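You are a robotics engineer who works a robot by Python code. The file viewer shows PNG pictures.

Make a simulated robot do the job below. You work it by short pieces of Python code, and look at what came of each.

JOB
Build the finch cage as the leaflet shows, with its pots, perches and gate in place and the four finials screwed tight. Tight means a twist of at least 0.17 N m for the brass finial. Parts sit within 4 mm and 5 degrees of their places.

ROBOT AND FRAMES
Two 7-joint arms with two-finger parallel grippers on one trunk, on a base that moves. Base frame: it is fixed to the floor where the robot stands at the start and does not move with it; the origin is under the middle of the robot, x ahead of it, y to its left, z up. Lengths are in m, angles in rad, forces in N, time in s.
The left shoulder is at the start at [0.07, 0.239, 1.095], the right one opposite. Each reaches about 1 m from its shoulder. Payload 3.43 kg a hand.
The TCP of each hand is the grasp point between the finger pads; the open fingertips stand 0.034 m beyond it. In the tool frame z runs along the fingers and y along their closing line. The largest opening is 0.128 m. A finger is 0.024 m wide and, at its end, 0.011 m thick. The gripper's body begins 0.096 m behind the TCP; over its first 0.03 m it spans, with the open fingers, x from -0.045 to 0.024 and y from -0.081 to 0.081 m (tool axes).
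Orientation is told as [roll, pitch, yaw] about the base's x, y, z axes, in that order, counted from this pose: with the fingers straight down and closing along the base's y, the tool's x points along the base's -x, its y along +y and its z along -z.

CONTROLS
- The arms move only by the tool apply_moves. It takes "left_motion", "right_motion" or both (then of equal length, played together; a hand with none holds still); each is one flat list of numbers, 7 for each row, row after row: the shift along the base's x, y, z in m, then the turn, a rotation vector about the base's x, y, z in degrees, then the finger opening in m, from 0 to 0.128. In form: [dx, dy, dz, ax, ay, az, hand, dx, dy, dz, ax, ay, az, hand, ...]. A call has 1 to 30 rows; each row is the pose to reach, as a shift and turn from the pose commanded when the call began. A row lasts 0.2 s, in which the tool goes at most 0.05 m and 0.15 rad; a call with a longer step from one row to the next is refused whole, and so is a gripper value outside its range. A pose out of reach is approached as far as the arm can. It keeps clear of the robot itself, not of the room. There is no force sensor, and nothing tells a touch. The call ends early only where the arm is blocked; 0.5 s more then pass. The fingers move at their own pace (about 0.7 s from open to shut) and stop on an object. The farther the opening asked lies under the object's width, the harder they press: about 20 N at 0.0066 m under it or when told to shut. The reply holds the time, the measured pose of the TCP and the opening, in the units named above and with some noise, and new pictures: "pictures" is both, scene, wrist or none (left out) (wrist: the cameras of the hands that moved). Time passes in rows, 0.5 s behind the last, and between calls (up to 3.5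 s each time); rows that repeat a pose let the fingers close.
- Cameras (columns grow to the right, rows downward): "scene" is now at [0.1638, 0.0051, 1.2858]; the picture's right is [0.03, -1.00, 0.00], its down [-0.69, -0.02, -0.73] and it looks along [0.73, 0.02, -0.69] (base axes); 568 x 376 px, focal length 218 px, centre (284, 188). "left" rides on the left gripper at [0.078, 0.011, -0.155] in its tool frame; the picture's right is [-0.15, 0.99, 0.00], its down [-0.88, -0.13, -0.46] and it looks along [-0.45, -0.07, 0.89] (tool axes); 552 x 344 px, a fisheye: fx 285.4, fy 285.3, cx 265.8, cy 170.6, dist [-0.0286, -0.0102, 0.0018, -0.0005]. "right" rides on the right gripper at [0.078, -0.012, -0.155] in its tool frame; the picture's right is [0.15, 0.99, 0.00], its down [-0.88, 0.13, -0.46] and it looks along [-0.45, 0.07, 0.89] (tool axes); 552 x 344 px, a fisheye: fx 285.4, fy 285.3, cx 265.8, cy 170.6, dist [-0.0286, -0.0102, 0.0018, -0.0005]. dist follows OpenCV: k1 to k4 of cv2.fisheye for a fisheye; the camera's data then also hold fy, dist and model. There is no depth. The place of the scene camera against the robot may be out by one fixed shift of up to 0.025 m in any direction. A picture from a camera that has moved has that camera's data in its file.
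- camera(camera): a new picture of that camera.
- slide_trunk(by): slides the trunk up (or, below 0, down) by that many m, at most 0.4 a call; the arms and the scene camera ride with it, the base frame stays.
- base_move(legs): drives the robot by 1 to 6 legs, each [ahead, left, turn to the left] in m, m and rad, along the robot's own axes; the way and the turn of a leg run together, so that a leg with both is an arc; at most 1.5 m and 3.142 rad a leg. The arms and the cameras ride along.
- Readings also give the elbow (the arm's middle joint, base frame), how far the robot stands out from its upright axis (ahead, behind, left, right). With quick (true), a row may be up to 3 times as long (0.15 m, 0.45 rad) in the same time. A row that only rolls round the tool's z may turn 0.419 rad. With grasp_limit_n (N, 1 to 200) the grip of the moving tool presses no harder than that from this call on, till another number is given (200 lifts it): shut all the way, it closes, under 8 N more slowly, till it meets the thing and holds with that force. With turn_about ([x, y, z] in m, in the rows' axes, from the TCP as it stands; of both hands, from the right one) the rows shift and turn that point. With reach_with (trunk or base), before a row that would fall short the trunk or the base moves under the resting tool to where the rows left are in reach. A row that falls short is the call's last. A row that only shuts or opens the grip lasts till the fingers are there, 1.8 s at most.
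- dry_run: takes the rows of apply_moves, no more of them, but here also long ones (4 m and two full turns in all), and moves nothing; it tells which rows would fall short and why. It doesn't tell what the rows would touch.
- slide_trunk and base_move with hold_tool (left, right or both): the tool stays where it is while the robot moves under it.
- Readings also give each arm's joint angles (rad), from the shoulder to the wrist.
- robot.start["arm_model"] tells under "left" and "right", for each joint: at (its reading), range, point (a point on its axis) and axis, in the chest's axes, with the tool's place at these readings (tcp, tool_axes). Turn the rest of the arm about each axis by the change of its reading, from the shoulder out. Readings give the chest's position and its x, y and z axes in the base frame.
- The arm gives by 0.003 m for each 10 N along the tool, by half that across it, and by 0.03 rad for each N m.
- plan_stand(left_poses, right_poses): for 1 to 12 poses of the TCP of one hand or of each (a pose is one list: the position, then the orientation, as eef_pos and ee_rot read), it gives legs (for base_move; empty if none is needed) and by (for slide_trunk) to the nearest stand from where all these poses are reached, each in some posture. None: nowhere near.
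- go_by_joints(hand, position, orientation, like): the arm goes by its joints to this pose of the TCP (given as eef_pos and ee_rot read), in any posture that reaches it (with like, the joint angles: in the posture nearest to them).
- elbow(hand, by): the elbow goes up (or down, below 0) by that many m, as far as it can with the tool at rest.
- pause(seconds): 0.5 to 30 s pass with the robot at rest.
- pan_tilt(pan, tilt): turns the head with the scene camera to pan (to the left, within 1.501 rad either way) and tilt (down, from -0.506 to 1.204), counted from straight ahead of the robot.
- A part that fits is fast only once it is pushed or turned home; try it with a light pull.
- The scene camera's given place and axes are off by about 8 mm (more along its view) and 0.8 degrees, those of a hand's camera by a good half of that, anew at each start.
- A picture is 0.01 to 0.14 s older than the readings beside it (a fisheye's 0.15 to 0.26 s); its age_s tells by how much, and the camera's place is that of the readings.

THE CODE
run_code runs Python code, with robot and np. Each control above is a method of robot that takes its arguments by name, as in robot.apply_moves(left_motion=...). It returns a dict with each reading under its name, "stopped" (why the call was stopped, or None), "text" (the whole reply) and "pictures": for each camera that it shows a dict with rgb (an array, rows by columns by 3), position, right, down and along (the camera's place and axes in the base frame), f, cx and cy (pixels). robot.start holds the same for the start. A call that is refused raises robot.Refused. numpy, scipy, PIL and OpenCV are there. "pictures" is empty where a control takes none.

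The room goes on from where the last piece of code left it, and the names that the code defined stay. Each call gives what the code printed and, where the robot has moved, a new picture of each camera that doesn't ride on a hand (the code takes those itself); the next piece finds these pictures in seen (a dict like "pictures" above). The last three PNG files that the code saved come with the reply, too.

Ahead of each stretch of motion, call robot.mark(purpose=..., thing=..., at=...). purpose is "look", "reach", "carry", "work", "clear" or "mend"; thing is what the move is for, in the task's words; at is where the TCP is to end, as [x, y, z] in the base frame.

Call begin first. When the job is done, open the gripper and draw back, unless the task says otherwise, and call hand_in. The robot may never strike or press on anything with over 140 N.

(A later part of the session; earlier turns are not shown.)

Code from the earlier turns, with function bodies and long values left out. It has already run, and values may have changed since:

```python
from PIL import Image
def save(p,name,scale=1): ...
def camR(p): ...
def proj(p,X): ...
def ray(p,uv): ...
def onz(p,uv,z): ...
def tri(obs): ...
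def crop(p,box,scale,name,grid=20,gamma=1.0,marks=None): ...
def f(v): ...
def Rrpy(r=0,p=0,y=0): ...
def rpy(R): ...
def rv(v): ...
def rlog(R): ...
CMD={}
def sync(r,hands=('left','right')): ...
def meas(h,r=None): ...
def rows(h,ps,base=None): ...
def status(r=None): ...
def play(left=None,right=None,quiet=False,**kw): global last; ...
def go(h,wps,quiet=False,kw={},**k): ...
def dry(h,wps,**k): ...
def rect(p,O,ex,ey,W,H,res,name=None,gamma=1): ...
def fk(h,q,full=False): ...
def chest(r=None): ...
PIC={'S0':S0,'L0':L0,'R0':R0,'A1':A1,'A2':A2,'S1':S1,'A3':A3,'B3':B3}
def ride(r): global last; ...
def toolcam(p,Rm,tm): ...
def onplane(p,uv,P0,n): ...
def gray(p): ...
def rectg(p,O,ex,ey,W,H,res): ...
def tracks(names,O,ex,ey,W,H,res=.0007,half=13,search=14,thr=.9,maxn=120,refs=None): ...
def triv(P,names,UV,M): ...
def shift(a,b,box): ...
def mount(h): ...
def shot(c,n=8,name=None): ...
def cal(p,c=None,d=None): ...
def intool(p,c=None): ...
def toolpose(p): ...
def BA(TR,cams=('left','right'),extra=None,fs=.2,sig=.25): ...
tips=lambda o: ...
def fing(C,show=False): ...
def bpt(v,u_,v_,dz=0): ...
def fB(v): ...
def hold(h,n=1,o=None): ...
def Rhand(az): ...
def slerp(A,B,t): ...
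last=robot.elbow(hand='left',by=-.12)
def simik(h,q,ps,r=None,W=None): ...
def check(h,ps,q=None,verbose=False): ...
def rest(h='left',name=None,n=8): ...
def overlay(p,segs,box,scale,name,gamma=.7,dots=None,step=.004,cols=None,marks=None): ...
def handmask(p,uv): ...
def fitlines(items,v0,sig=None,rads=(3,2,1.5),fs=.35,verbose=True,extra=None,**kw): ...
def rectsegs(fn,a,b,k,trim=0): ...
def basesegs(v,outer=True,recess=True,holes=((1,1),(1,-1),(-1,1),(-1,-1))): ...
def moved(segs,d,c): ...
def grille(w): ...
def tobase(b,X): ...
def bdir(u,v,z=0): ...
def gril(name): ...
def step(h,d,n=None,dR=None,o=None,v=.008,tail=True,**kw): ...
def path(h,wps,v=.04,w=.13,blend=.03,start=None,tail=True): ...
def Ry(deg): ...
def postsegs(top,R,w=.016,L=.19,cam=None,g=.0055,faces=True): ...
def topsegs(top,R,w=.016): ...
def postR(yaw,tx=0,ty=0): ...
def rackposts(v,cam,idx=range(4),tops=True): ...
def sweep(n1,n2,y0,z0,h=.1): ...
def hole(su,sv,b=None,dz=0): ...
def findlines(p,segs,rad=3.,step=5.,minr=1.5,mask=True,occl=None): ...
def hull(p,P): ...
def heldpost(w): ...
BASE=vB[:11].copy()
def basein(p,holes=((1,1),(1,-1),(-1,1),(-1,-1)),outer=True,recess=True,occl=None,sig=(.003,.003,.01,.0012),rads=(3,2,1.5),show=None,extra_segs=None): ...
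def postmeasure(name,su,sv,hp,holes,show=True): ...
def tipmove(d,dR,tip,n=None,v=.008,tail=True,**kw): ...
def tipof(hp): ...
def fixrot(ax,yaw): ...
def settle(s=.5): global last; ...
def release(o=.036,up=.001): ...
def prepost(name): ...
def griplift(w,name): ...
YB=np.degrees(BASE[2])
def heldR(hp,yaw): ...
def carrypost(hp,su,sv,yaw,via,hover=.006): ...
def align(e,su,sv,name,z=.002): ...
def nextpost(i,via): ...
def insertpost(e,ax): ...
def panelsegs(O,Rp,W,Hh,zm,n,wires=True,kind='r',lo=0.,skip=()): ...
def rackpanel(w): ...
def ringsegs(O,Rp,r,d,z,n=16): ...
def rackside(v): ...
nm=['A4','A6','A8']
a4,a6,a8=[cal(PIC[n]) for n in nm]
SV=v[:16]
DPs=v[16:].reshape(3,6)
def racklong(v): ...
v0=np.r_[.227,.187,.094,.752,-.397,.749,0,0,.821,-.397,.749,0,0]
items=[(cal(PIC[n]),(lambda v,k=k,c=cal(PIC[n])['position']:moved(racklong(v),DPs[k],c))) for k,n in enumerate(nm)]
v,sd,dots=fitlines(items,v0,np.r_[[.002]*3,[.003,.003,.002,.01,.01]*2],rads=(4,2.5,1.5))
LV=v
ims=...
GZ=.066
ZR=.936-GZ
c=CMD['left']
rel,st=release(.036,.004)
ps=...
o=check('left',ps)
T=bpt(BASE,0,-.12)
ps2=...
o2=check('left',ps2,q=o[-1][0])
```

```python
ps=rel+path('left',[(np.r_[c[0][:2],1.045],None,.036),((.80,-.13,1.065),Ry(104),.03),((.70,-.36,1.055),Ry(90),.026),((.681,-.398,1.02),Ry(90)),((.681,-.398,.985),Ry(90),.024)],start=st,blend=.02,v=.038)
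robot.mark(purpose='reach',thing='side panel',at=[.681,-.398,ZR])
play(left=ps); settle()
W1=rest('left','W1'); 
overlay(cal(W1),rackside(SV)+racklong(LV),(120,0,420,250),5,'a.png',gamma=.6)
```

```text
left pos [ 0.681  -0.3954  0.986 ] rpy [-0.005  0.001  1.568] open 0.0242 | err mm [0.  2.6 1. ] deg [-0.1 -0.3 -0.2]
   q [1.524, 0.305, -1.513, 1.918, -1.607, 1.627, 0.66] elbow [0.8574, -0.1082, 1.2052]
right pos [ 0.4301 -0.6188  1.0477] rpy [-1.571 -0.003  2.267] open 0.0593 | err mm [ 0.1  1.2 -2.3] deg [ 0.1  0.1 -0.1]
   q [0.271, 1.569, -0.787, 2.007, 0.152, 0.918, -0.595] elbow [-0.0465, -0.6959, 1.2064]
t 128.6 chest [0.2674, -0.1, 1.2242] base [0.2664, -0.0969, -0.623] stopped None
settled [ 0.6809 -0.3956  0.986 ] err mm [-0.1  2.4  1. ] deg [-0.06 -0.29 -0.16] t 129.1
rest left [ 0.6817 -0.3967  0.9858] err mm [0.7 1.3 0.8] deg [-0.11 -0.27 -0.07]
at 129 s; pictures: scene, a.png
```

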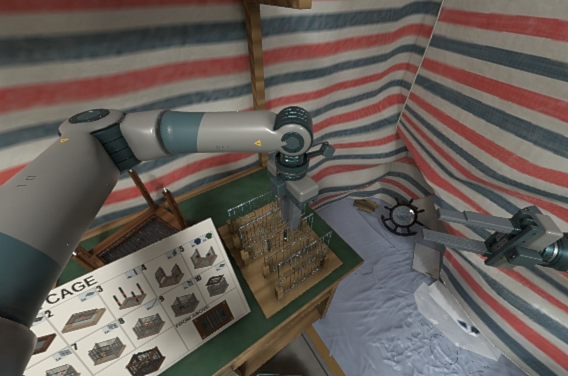

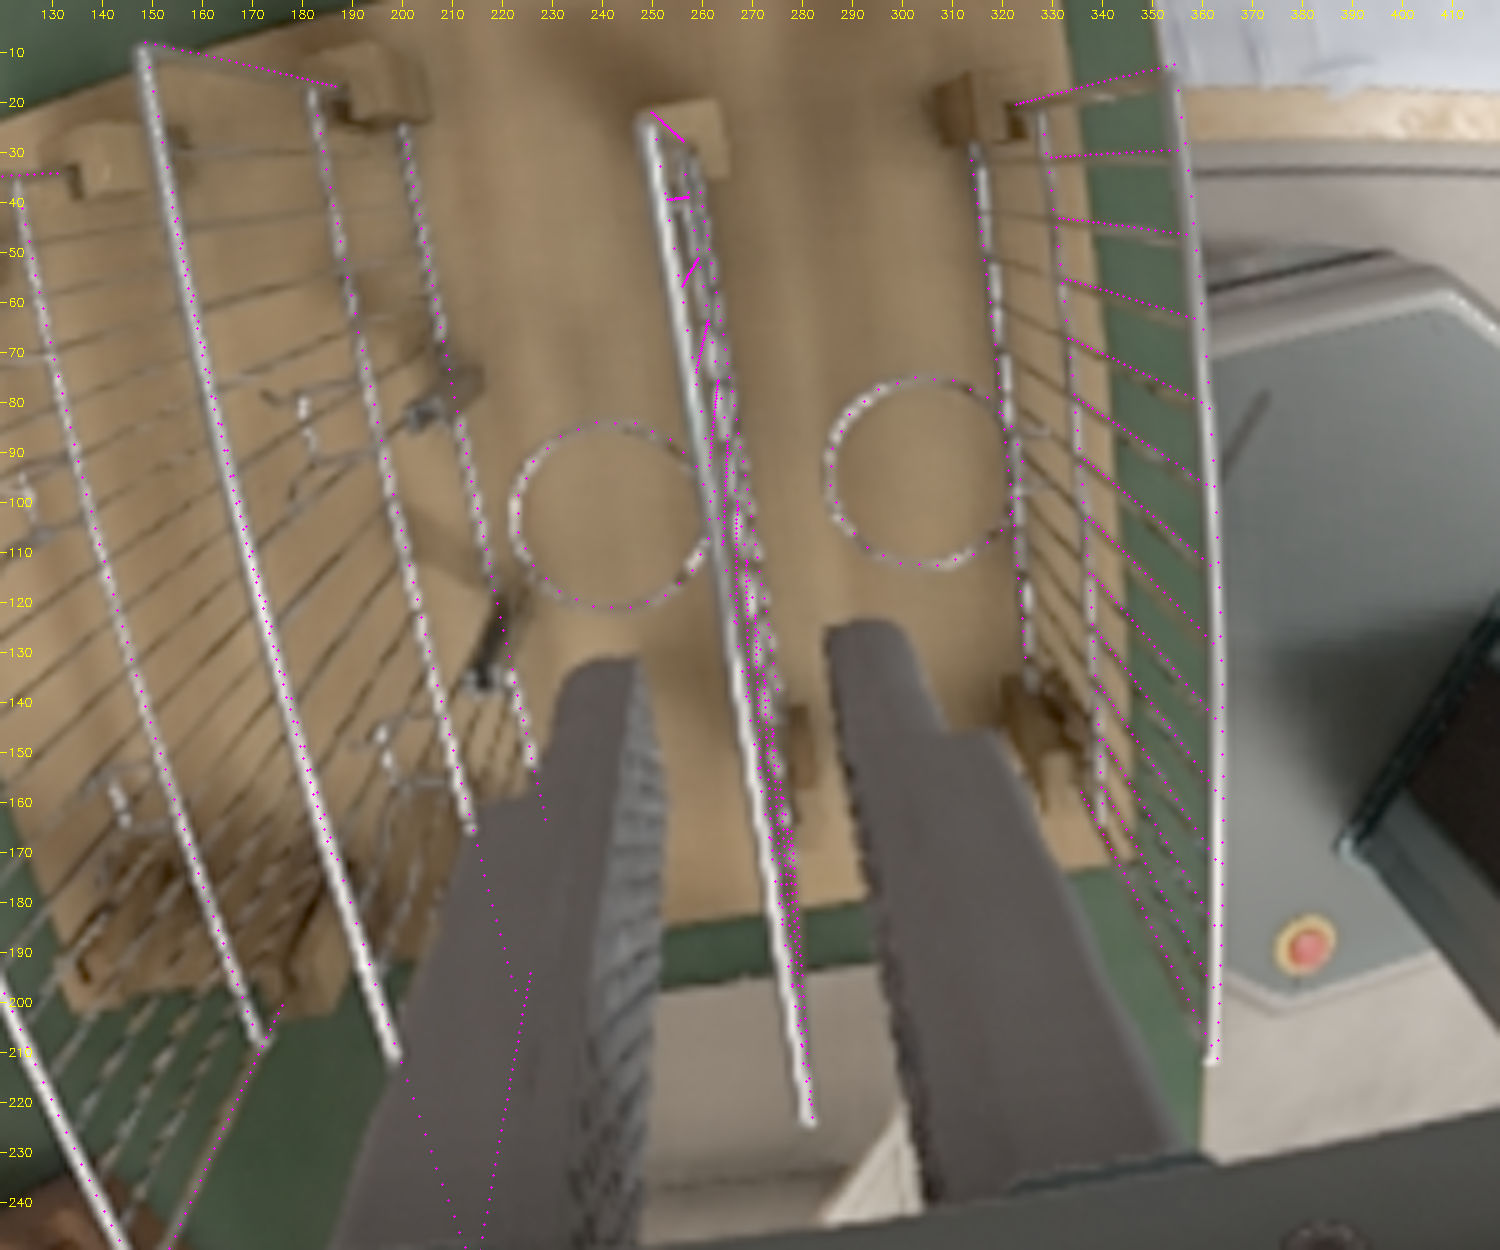

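```python
ps=path('left',[((.6808,-.3992,ZR),Ry(90.1),.02)],v=.03); check('left',ps)
c=ps[-1]; play(left=ps+[[c[0],c[1],0.]]*3,quiet=True); print(last['left_opening'],last['left_eef_pos'],last['left_elbow'],last['stopped'])
W2=rest('left','W2')
robot.mark(purpose='carry',thing='side panel',at=[.681,-.399,1.085])
ps=path('left',[(c[0]+[0,0,.07],),(c[0]+[0,0,.215],)],v=.032); check('left',ps); play(left=ps,quiet=True); print(last['left_opening'],last['left_eef_pos'],last['left_elbow'],last['stopped'])
W3=rest('left','W3')
Image.fromarray(np.hstack([overlay(p,[],(200,0,330,200),6,None,gamma=.7) for p in (W2,W3)])).save('a.png')
```

```text
check left: rows 7 shelf gap elbow 0.148 fore 0.151 leaflet gap 0.061 elbow z 1.138..1.198 miss 0.0000 joint margin [1.47 0.69 0.94 0.62 1.07 0.4  2.35] end q [ 1.36  0.29 -1.63  1.85 -1.79  1.51  0.62] elbow [ 0.847 -0.109  1.138]
0.0029 [0.6812, -0.3994, 0.8701] [0.849, -0.1062, 1.1334] None
rest left [ 0.6812 -0.3999  0.8699] err mm [ 0.4 -0.7 -0.1] deg [-0.15 -0.26 -0.09]
check left: rows 10 shelf gap elbow 0.080 fore 0.083 leaflet gap 0.072 elbow z 1.145..1.267 miss 0.0000 joint margin [1.31 0.69 0.96 0.62 1.09 0.28 2.35] end q [ 1.66  0.29 -1.4   1.86 -1.43  1.73  0.65] elbow [ 0.851 -0.116  1.267]
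0.0029 [0.683, -0.3969, 1.0865] [0.8554, -0.1084, 1.2693] None
rest left [ 0.682  -0.398   1.0873] err mm [1.2 1.2 2.3] deg [-0.2  -0.17 -0.09]
at 134 s; pictures: scene, a.png
```

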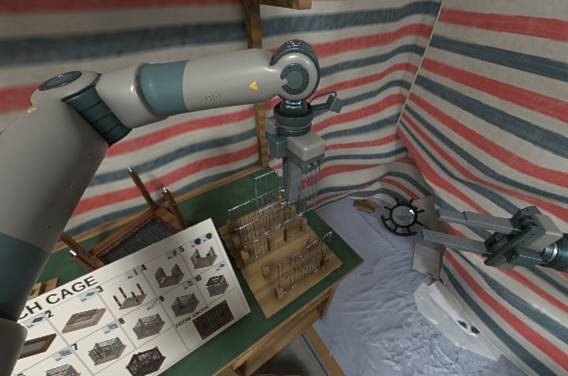

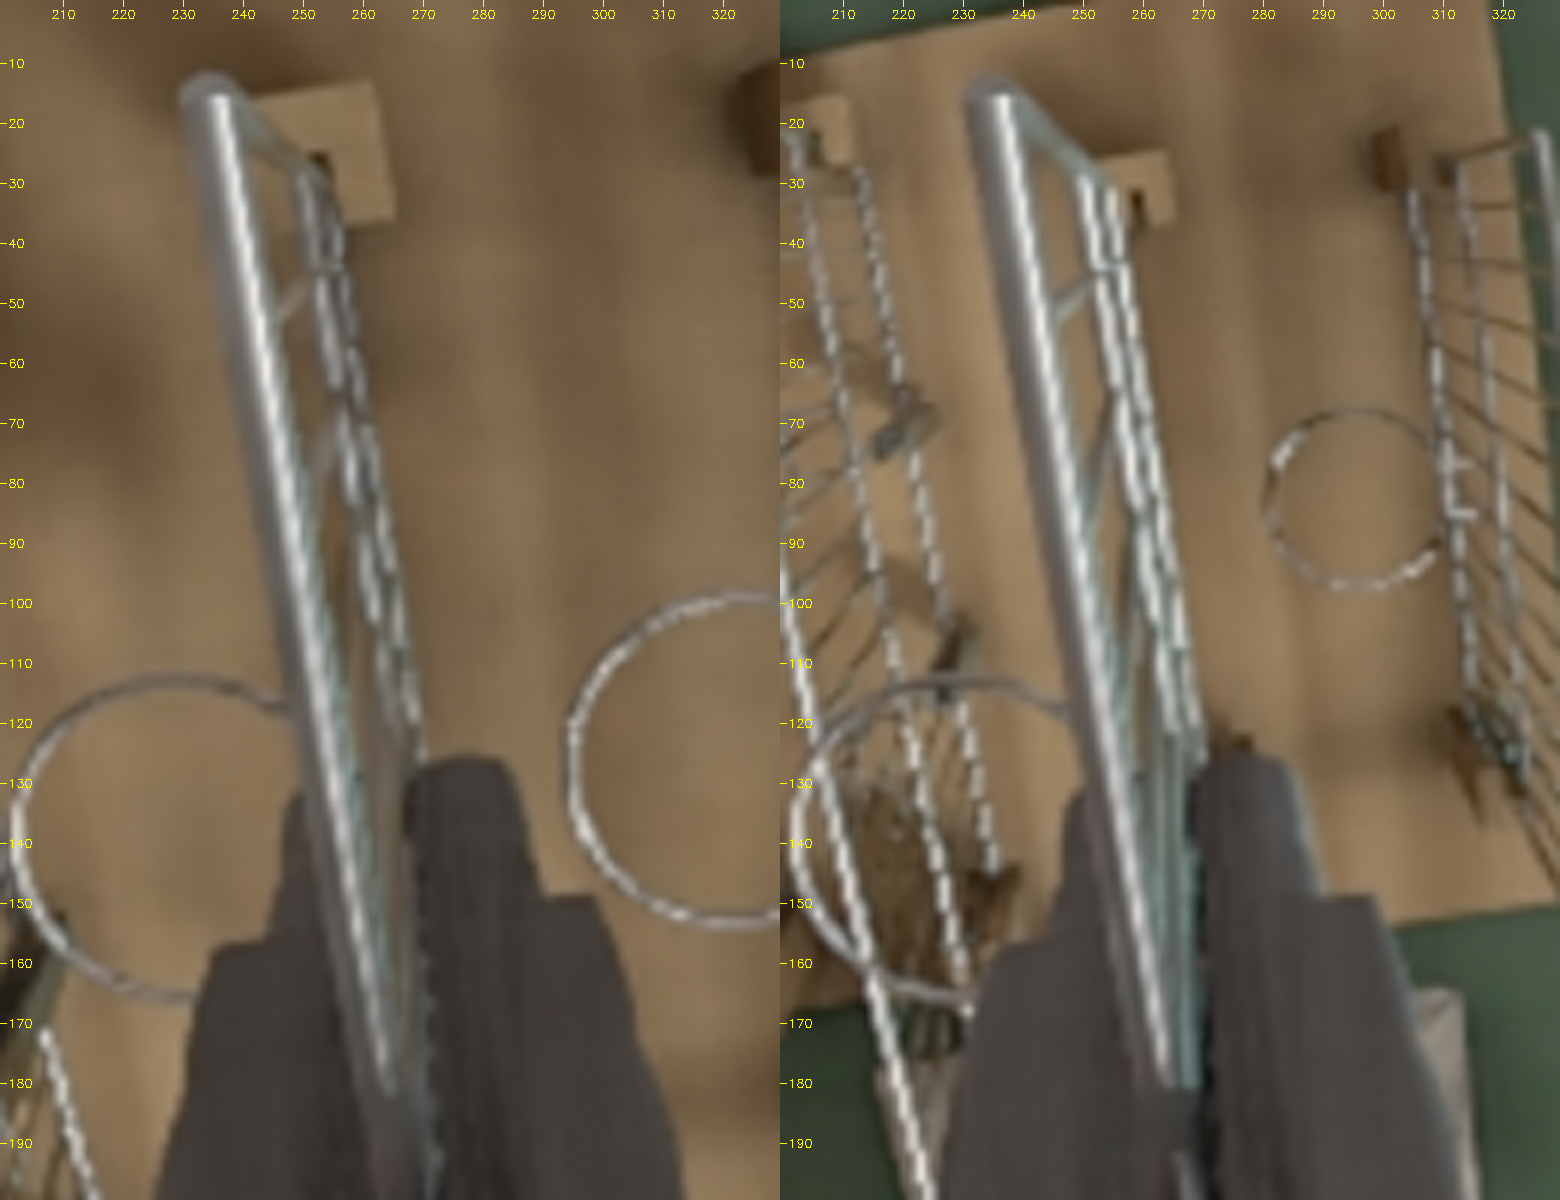

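```python
def heldpanelpose(w,side):
    # tool frame: panel's along = +-x, normal = side*y, up = -z
    R0p=np.array([[side*1.,0,0],[0,side*1.,0],[0,0,-1.]]); R0p[:,0]=np.cross(R0p[:,1],R0p[:,2])
    return w[:3],rv(w[3:6])@R0p
def heldpanel(w,side,W=.1684,ring=True,nw=13,zm=.0938):
    O,Rp=heldpanelpose(w,side); s=np.sign(Rp[0,0]); f=lambda a,z,n=0:O+Rp@[s*a,0,z]+[0,n,0]; Hh=.1868
    xs=np.linspace(W/2,-W/2,nw+1); r=.0015
    S=[(f(min(W/2-.003,.085),Hh,-r),f(.035,Hh,-r),'e'),(f(min(W/2-.005,.085),Hh,r),f(.05,Hh,r),'e'),
       (f(min(W/2-.004,.09),zm,.0003),f(.025,zm,.0003),'rb'),(f(min(W/2-.004,.1),0,.0003),f(0,0,.0003),'rb')]
    for x in xs:
        if .066<x<.1 and abs(x-.078)>.003: S.append((f(x,Hh-.03),f(x,zm+.02),'r'))
    if W<.2: S.append((f(W/2+r,Hh,-.0004),f(W/2+r,Hh,.0004),'e'))
    if ring:
        S+=[(a,b,'r') for a,b,k in ringsegs(O,Rp,.0228,.0301,.064,24) if abs(a[1])>.02 and abs(b[1])>.02 and not (a[0]<-.01 and abs(a[1])<.035)]
    return S
def fitheld(name,side,z0,x0=0,**kw):
    q=intool(PIC[name]); fn=lambda w:heldpanel(w,side,**kw)
    w,sd,d=fitlines([(q,fn)],[x0,.00035,z0,.0026,0,0],[.003,.0003,.0007,.002,.01,.002],rads=(3,2,1.3),mask=False,step=4.)
    print(name,'panel in hand mm/mrad',np.round(w*1000,2),'sd',np.round(sd*1000,2)); return w,overlay(q,fn(w),(195,0,300,180),7,None,gamma=.7,dots=d[0])
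w2,i2=fitheld('W2',-1,.1207,x0=-.002); w3,i3=fitheld('W3',-1,.1207,x0=-.002); Image.fromarray(np.hstack([i2,i3])).save('a.png')
def cageposts(b,cam,which,lean=None,L=.17,tops=True):
    S=[]
    for i,(su,sv) in enumerate(which):
        l=np.zeros(2) if lean is None else lean[2*i:2*i+2]
        foot=bpt(b,su*.09,sv*.12); top=bpt(b,su*.09+l[0],sv*.12+l[1],.19)
        z=(foot-top)/np.linalg.norm(foot-top); x=rv([0,0,b[2]])[:,0]; x=x-z*(x@z); R=np.stack([x,np.cross(z,x),z],1)
        S+=postsegs(top,R,w=.018,L=L,cam=cam,g=.0044)+(topsegs(top,R,.018) if tops else [])
    return S
for n,which in (('Q3',[(1,-1)]),('Q4',[(1,-1)]),('Q12',[(1,1)]),('Q13',[(1,1)])):
    q=cal(PIC[n]); c=q['position']
    fn=lambda w:moved(basesegs(np.r_[w[:4],BASE[4:]],holes=())+cageposts(np.r_[w[:4],BASE[4:]],c,which,w[6:]),np.r_[0,0,0,w[4:6],0],c)
    w,sd,d=fitlines([(q,fn)],np.r_[BASE[:4],0,0,0,0],[.003,.003,.01,.0012,.0013,.0013,.002,.002]); print(n,which,w[6:]*1000,sd[6:]*1000)
overlay(q,fn(w),(20,60,300,260),5,'b.png',gamma=.5,dots=d[0])
```

```text
n [93] med [0.12]
W2 panel in hand mm/mrad [ -2.37   0.3  120.89   0.22  -2.95  -0.69] sd [0.37 0.09 0.44 0.52 2.59 1.15]
n [93] med [0.12]
W3 panel in hand mm/mrad [ -1.83   0.41 120.54  -0.01   1.58   0.23] sd [0.4  0.09 0.46 0.49 2.71 1.14]
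n [200] med [0.23]
Q3 [(1, -1)] [0.8926 1.1125] [0.4941 0.3504]
n [198] med [0.2]
Q4 [(1, -1)] [-0.6107  0.0028] [0.4952 0.3255]
n [196] med [0.12]
Q12 [(1, 1)] [-0.3887 -0.1145] [0.4825 0.2824]
n [192] med [0.13]
Q13 [(1, 1)] [-0.7841 -0.4114] [0.4529 0.2762]
at 134 s; pictures: a.png, b.png
```

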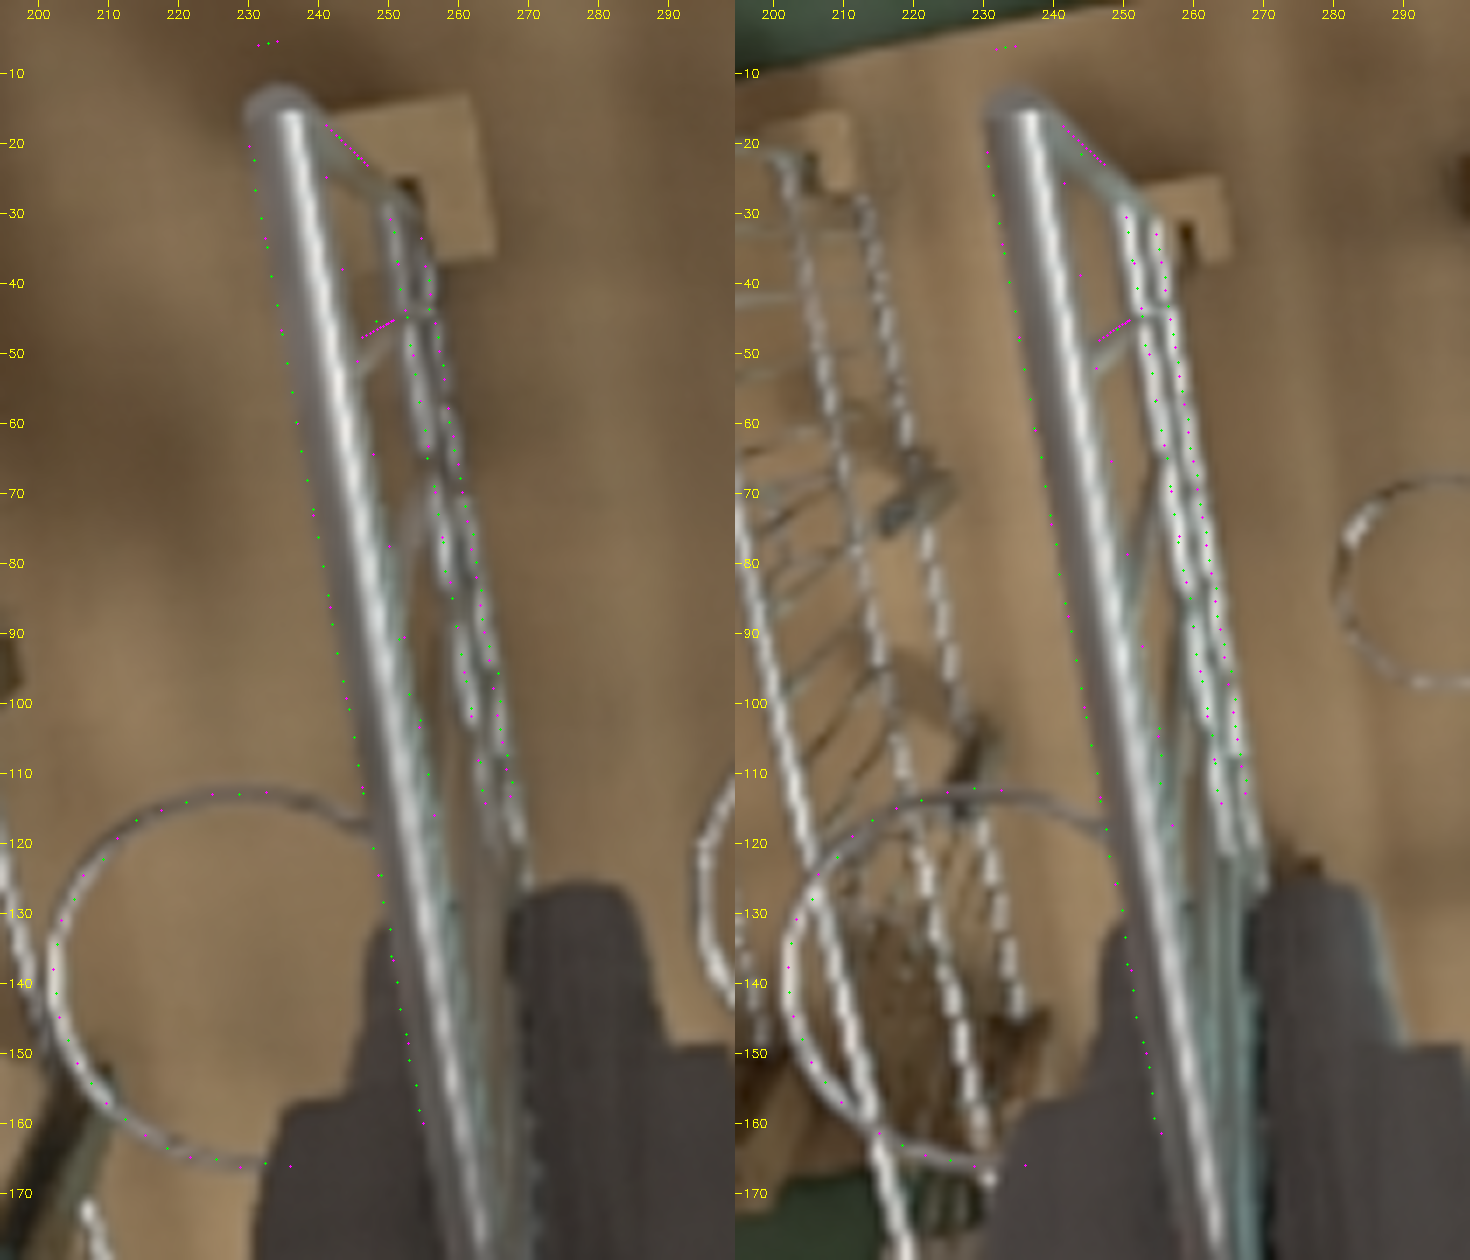

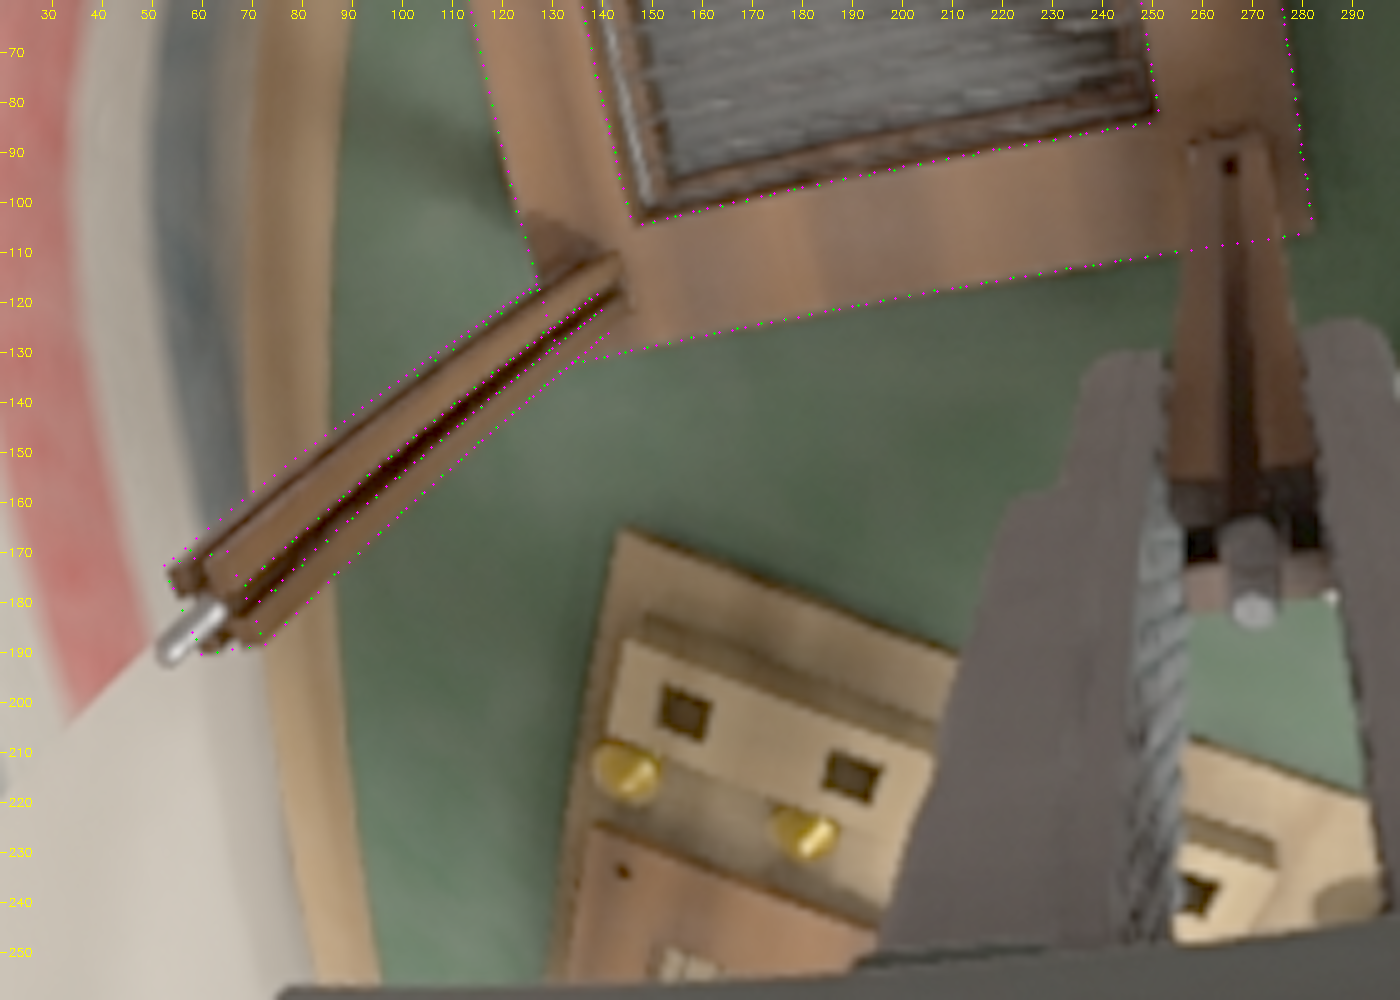

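```python
q=intool(W3)
for nme,uv,z in (('top end',(234.8,16.2),-.066),('mid end',(250.2,28.7),.027),('bottom end',(254.5,30.8),.1207),('2nd top',(243.5,53.3),-.066),('2nd mid',(252.6,45.3),.027),('2nd bottom',(256.5,43.3),.1207)):
    print(nme,onz(q,uv,z)*1000)
print('ring',onz(q,[(229,112.9),(229,165.9),(202.3,138)],.1207-.064)*1000)
crop(W3,(225,5,270,75),16,'a.png',gamma=.8,grid=5)
```

```text
top end [ 80.4247   0.3836 -66.    ]
mid end [79.459   0.7337 27.    ]
bottom end [ 80.5163   0.8161 120.7   ]
2nd top [ 68.5139   1.082  -66.    ]
2nd mid [68.6457  0.5275 27.    ]
2nd bottom [ 68.1119   0.7781 120.7   ]
ring [[ 20.173  -26.5512  56.7   ]
 [-23.7944 -35.3888  56.7   ]
 [  3.6779 -51.6713  56.7   ]]
at 134 s; pictures: a.png
```

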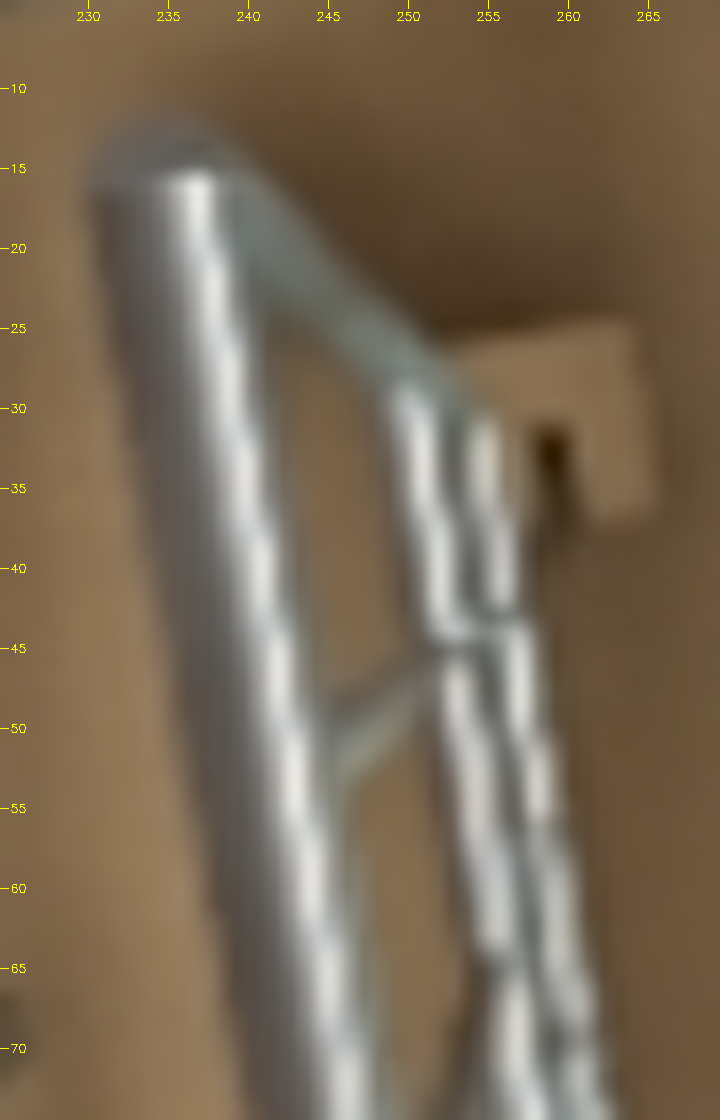

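```python
PN=dict(near=np.array([.0805,.0004,.1215]),W=.1675)
def panelmid(pn): return pn['near']-[pn['W']/2,0,0]
R=Ry(YB+180); T=bpt(BASE,0,-.12-.032,.19+.024)-R@panelmid(PN); print(T)
ps=path('left',[((.86,-.39,1.09),Ry(125)),((1.03,-.25,1.10),Ry(192)),(T,R)]); check('left',ps)
robot.mark(purpose='carry',thing='side panel',at=[float(x) for x in T])
play(left=ps,quiet=True); settle(); print(last['left_elbow'],last['stopped'])
W4=rest('left','W4')
def cagefit(p,which,occl=None,show=None,recess=True,sl=.001,lean0=None,L=.17):
    q=cal(p); c=q['position']; n=len(which)
    fn=lambda w:moved(basesegs(np.r_[w[:4],BASE[4:]],holes=(),recess=recess)+cageposts(np.r_[w[:4],BASE[4:]],c,which,w[6:],L=L),np.r_[0,0,0,w[4:6],0],c)
    l0=np.zeros(2*n) if lean0 is None else np.array(lean0).ravel()
    w,sd,d=fitlines([(q,fn)],np.r_[BASE[:4],0,0,l0],np.r_[.003,.003,.01,.0012,.0013,.0013,[sl]*(2*n)],occl=occl)
    print('base d',np.round((w[:4]-BASE[:4])*[1e3,1e3,57.3,1e3],2),'tilt',np.round(w[4:6]*1e3,1),'leans mm',{k:np.round(w[6+2*i:8+2*i]*1000,2) for i,k in enumerate(which)},'sd',np.round(sd[6:]*1000,2))
    b=np.r_[w[:4],BASE[4:]]; Rt=rv(np.r_[w[4:6],0]); O=c+Rt@(bpt(b,0,0)-c); Rb=Rt@rv([0,0,b[2]])
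    if show: overlay(q,fn(w),show[0],show[1],show[2],gamma=.5,dots=d[0],step=.006)
    return O,Rb,w[6:].reshape(-1,2)
def panelhull(p,pn):
    n=pn['near']; return hull(intool(p),[[x,y,z] for x in (min(n[0],.1),-.03) for y in (-.002,.002) for z in (n[2],n[2]-.187)])
O,Rb,ln=cagefit(W4,[(1,-1),(-1,-1)],occl=[panelhull(W4,PN)],show=((170,0,430,250),5.5,'a.png'))
```

```text
[ 1.0718 -0.1446  1.1089]
check left: rows 20 shelf gap elbow 0.072 fore 0.026 leaflet gap 0.181 elbow z 1.267..1.273 miss 0.0000 joint margin [1.25 0.71 1.09 0.68 1.33 0.21 1.52] end q [ 1.71  0.86 -1.47  1.29 -1.53  1.79  1.48] elbow [0.881 0.125 1.273]
settled [ 1.072  -0.1439  1.1104] err mm [0.2 0.7 1.5] deg [ 0.2  -0.04 -0.13] t 139.5
[0.8835, 0.1275, 1.2688] None
rest left [ 1.0725 -0.1455  1.1105] err mm [ 0.7 -0.9  1.6] deg [ 0.38 -0.08 -0.17]
n [121] med [0.09]
base d [ 1.68  0.32 -0.01  1.33] tilt [ 0.4 -0.3] leans mm {(1, -1): array([-1.26, -0.18]), (-1, -1): array([0., 0.])} sd [0.44 0.48 1.   1.  ]
at 139 s; pictures: scene, a.png
```

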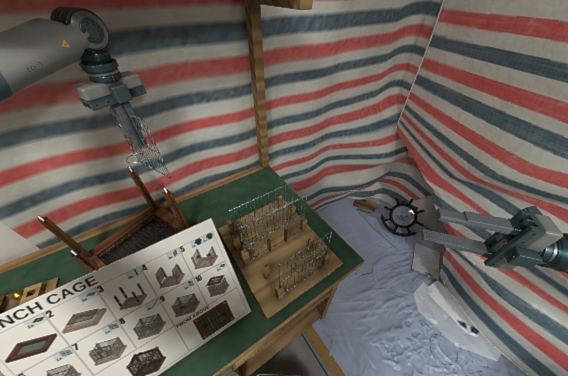

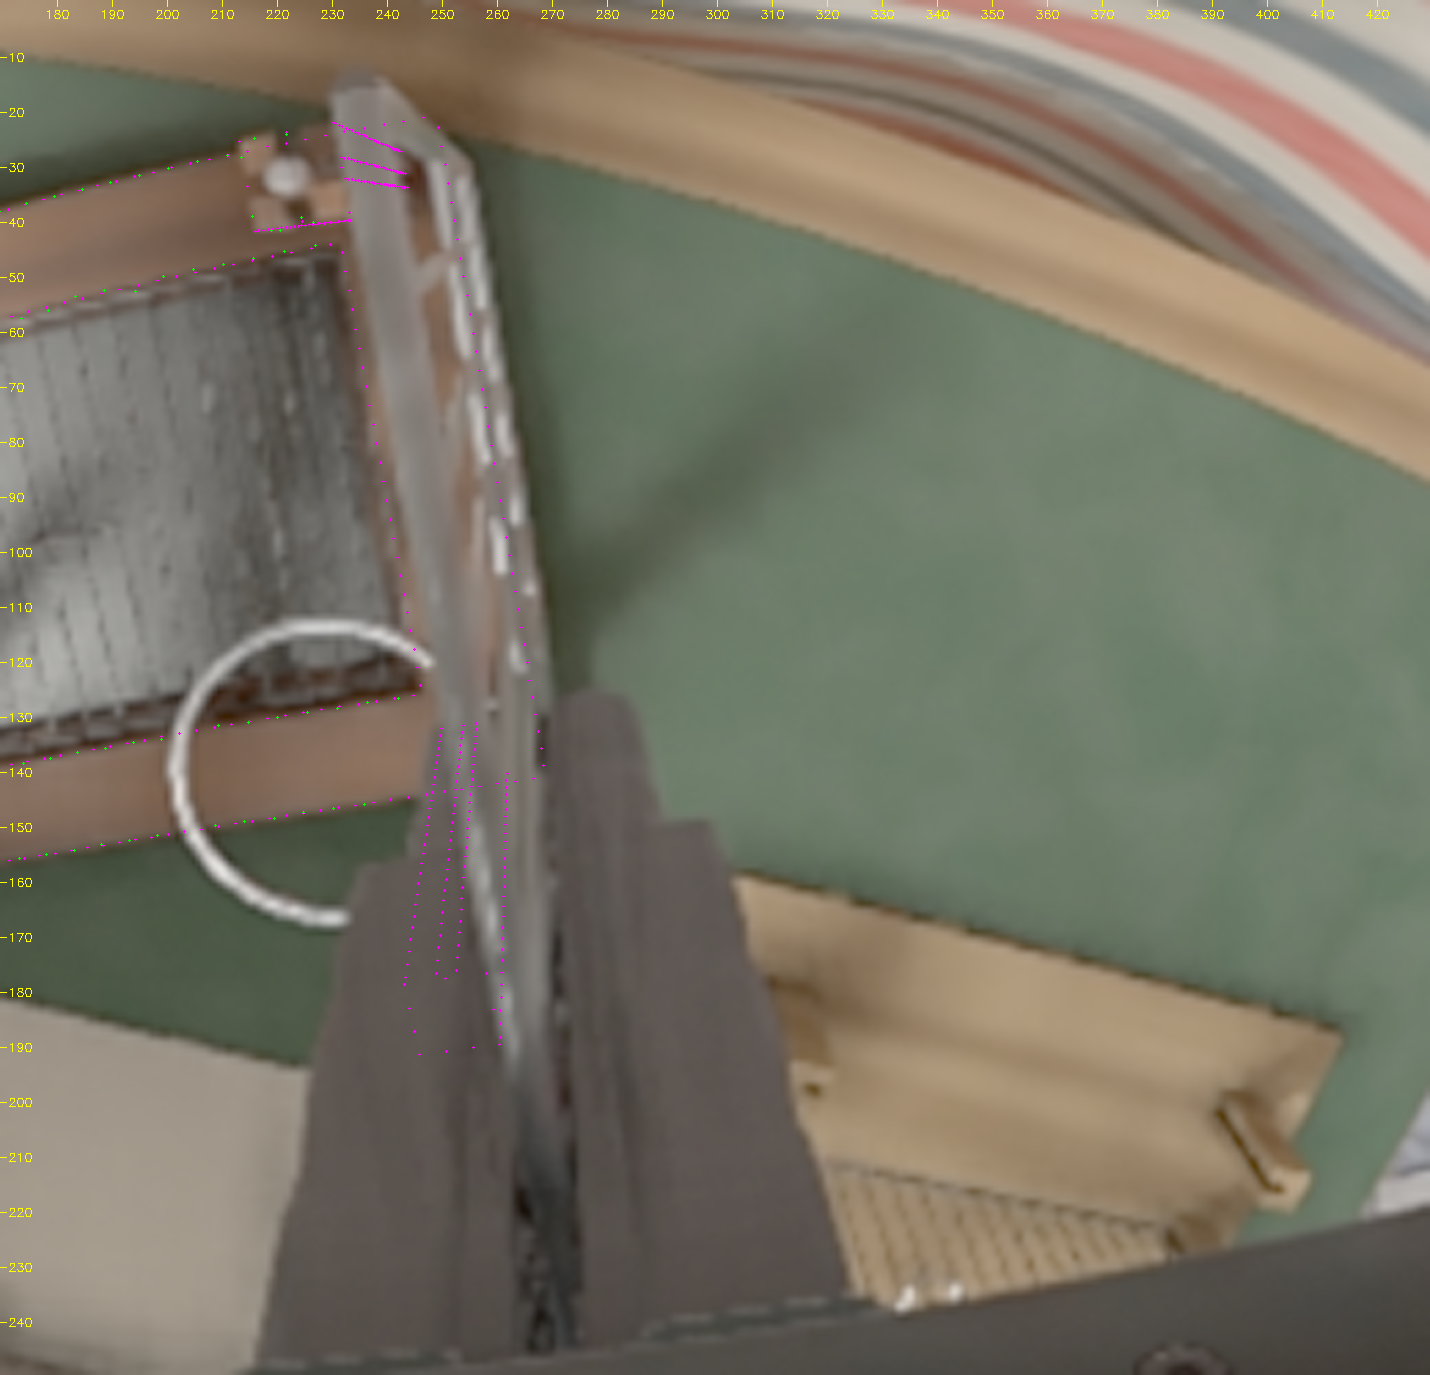

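```python
for n in ('W1','W3'):
    O_,R_,l_=cagefit(PIC[n],[(1,-1),(-1,-1)],show=((0,130,200,310),7,n+'.png'),recess=False)
def stud(p,guess,r=3.0):
    """centre of the bright stud tip near the guess"""
    g=p['f32'][...,2]; u,v=guess
    yy,xx=np.mgrid[:g.shape[0],:g.shape[1]]
    for i in range(6):
        m=np.hypot(xx-u,yy-v)<r+2; lo,hi=np.percentile(g[m],15),np.percentile(g[m],85); wt=np.clip((g-lo)/(hi-lo+1e-6)-.3,0,.4)*m
        u,v=(wt*xx).sum()/wt.sum(),(wt*yy).sum()/wt.sum()
    return np.array([u,v])
uv=stud(W4,(221.8,31.5)); print(uv, (Rb.T@(onz(cal(W4),uv,O[2]+.2055)-O)-[.09,-.12,0])*1000)
```

```text
n [3] med [0.04]
base d [-1.81 -0.95 -0.12 -0.35] tilt [-0.2  0.2] leans mm {(1, -1): array([0., 0.]), (-1, -1): array([0., 0.])} sd [1. 1. 1. 1.]
n [50] med [0.24]
base d [0.49 1.83 0.02 0.3 ] tilt [ 0.3 -0.2] leans mm {(1, -1): array([-0., -0.]), (-1, -1): array([ 0.06, -0.09])} sd [1.   1.   0.97 0.84]
[221.4634  31.7388] [ -1.8359  -0.814  205.491 ]
at 139 s; pictures: W1.png, W3.png
```

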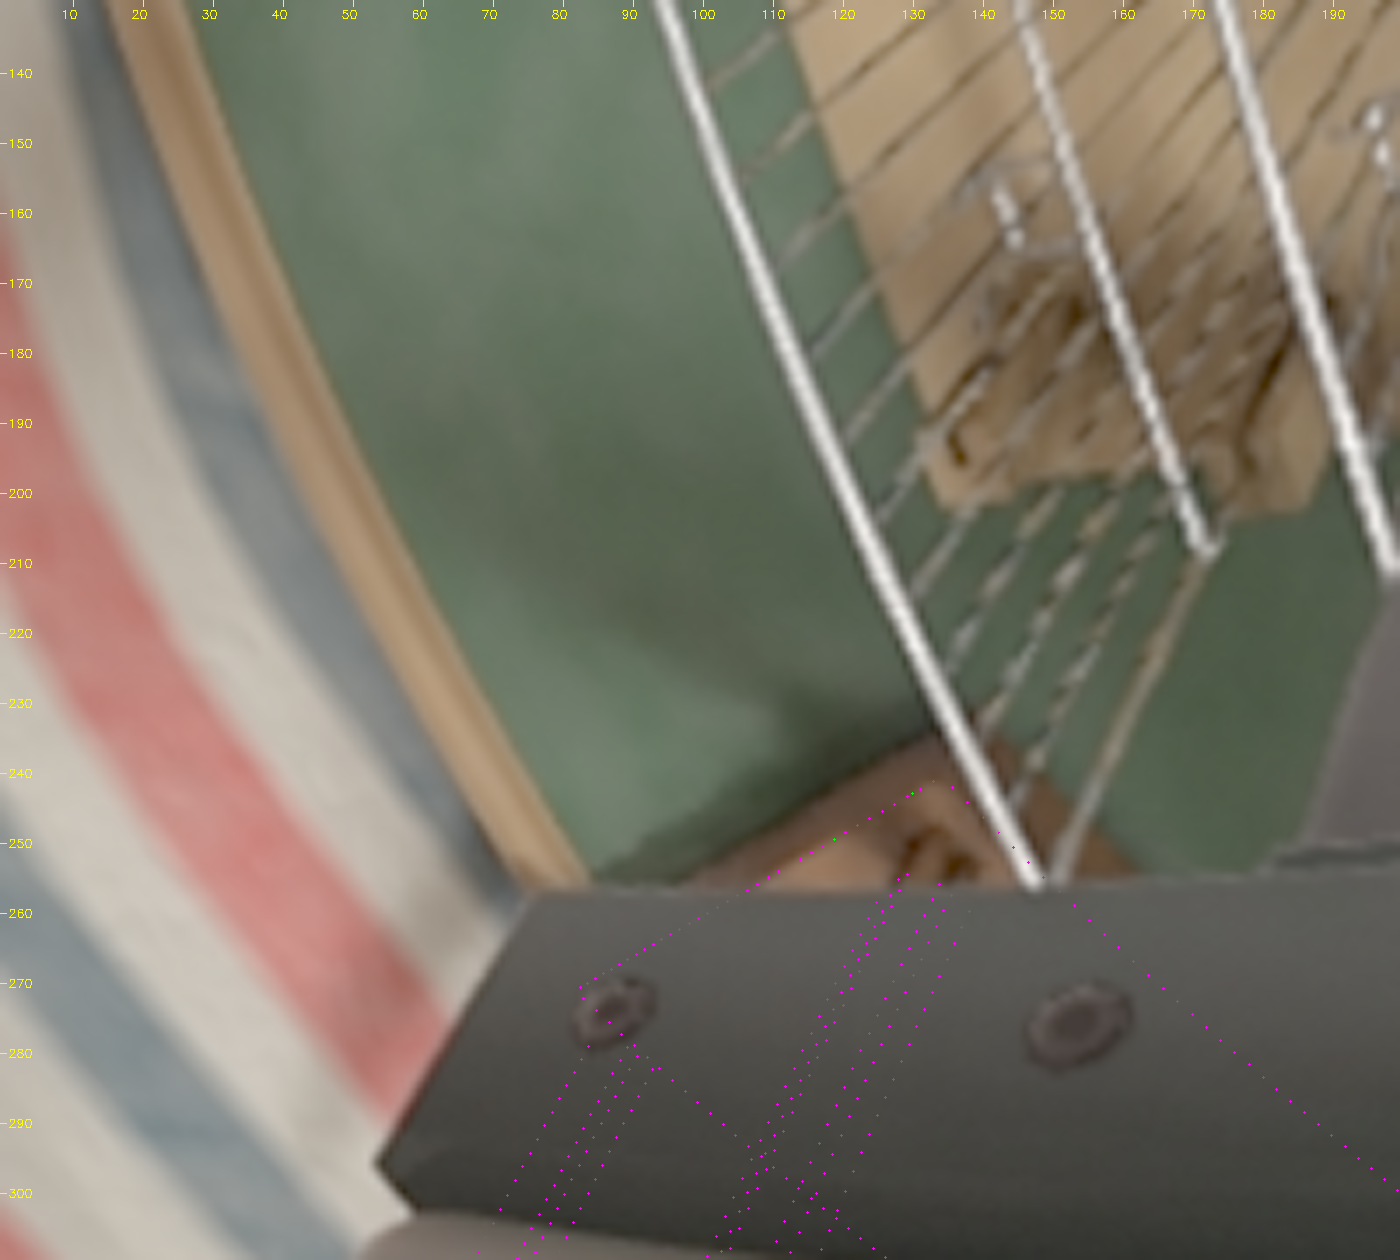

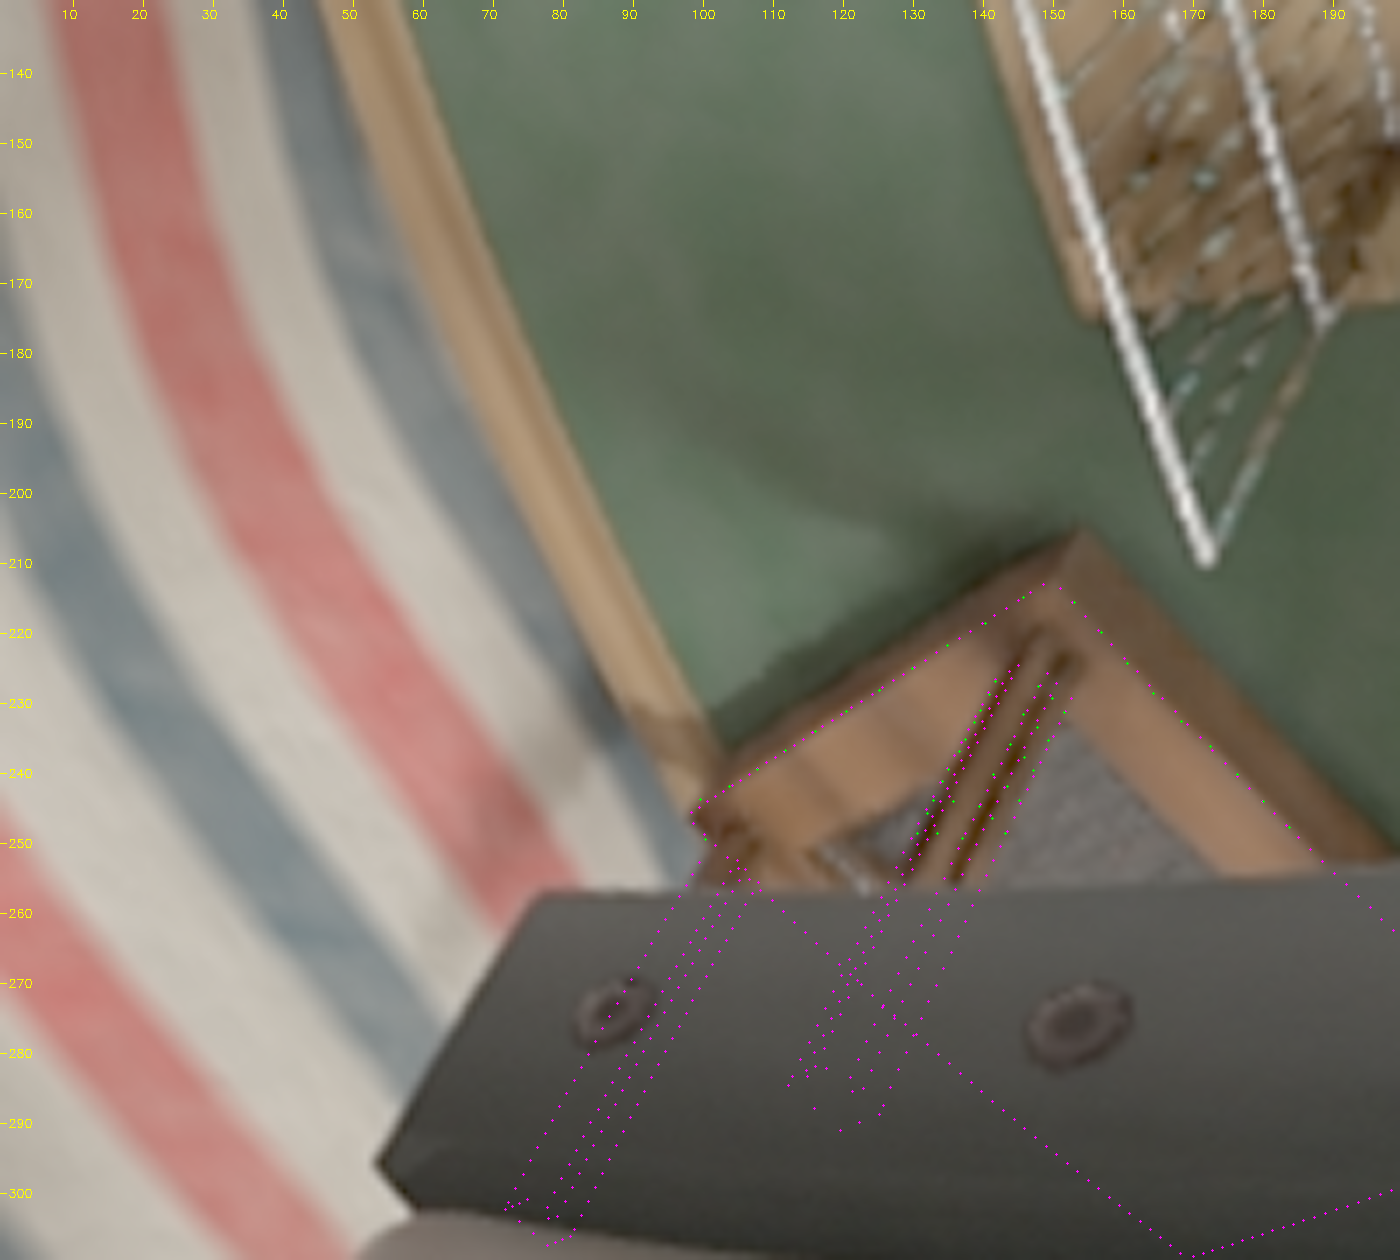

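```python
def panelerr(p,pn,O,Rb,nearpost,farpost,nearlean,farlean=(0,0)):
    P,R=toolpose(p); n=Rb.T@(P+R@pn['near']-O); f=Rb.T@(P+R@(pn['near']-[pn['W'],0,0])-O)
    A=np.r_[np.array(nearpost)*[.09,.12]+nearlean,.19]; B=np.r_[np.array(farpost)*[.09,.12]+farlean,.19]
    d=(B-A)/np.linalg.norm(B-A); gap=(np.linalg.norm(np.array(nearpost)*[.09,.12]-np.array(farpost)*[.09,.12])-pn['W'])/2
    en=n-(A+d*gap); ef=f-(B-d*gap); up=Rb.T@-R[:,2]
    yaw=np.cross(d,(f-n)/np.linalg.norm(f-n))[2]
    print('near corner err mm',np.round(en*1000,2),'far',np.round(ef*1000,2),'yaw deg',round(np.degrees(yaw),2),'lean deg',np.round(np.degrees(up[:2]),2))
    return en,ef,yaw,up
en,ef,yaw,up=panelerr(W4,PN,O,Rb,(1,-1),(-1,-1),[-.0015,-.0005])
e=(en+ef)/2; c=CMD['left']; mid=panelmid(PN); dR=bdir(up[1],-up[0],-yaw); R=rv(dR)@c[1]
T=c[0]+c[1]@mid+bdir(-e[0],-e[1],0)-R@mid
robot.mark(purpose='carry',thing='side panel',at=[float(T[0]),float(T[1]),.896])
play(left=path('left',[(T,R),(T+[0,0,.0065-e[2]],R)],v=.012,blend=.004,tail=False),quiet=True); settle()
W5=rest('left','W5')
O,Rb,ln=cagefit(W5,[(1,-1)],occl=[panelhull(W5,PN)],show=((225,5,285,65),18,'a.png')); crop(W5,(225,5,285,65),18,'b.png',gamma=.6,grid=5)
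en,ef,yaw,up=panelerr(W5,PN,O,Rb,(1,-1),(-1,-1),[-.0015,-.0005])
```

```text
near corner err mm [  0.54 -31.85  24.57] far [ -0.96 -31.86  23.99] yaw deg 0.01 lean deg [-0.2  -0.31]
settled [ 1.0597 -0.1121  1.0924] err mm [0.4 2.5 1.3] deg [ 0.56 -0.1  -0.13] t 141.6
rest left [ 1.0594 -0.1143  1.0924] err mm [0.1 0.3 1.3] deg [ 0.55 -0.11 -0.  ]
n [139] med [0.12]
base d [-0.23 -1.16  0.08  1.12] tilt [-0.3 -0.2] leans mm {(1, -1): array([-1.55,  0.56])} sd [0.55 0.37]
near corner err mm [3.08 2.49 6.55] far [1.58 2.28 6.22] yaw deg 0.07 lean deg [-0.11 -0.18]
at 142 s; pictures: scene, a.png, b.png
```

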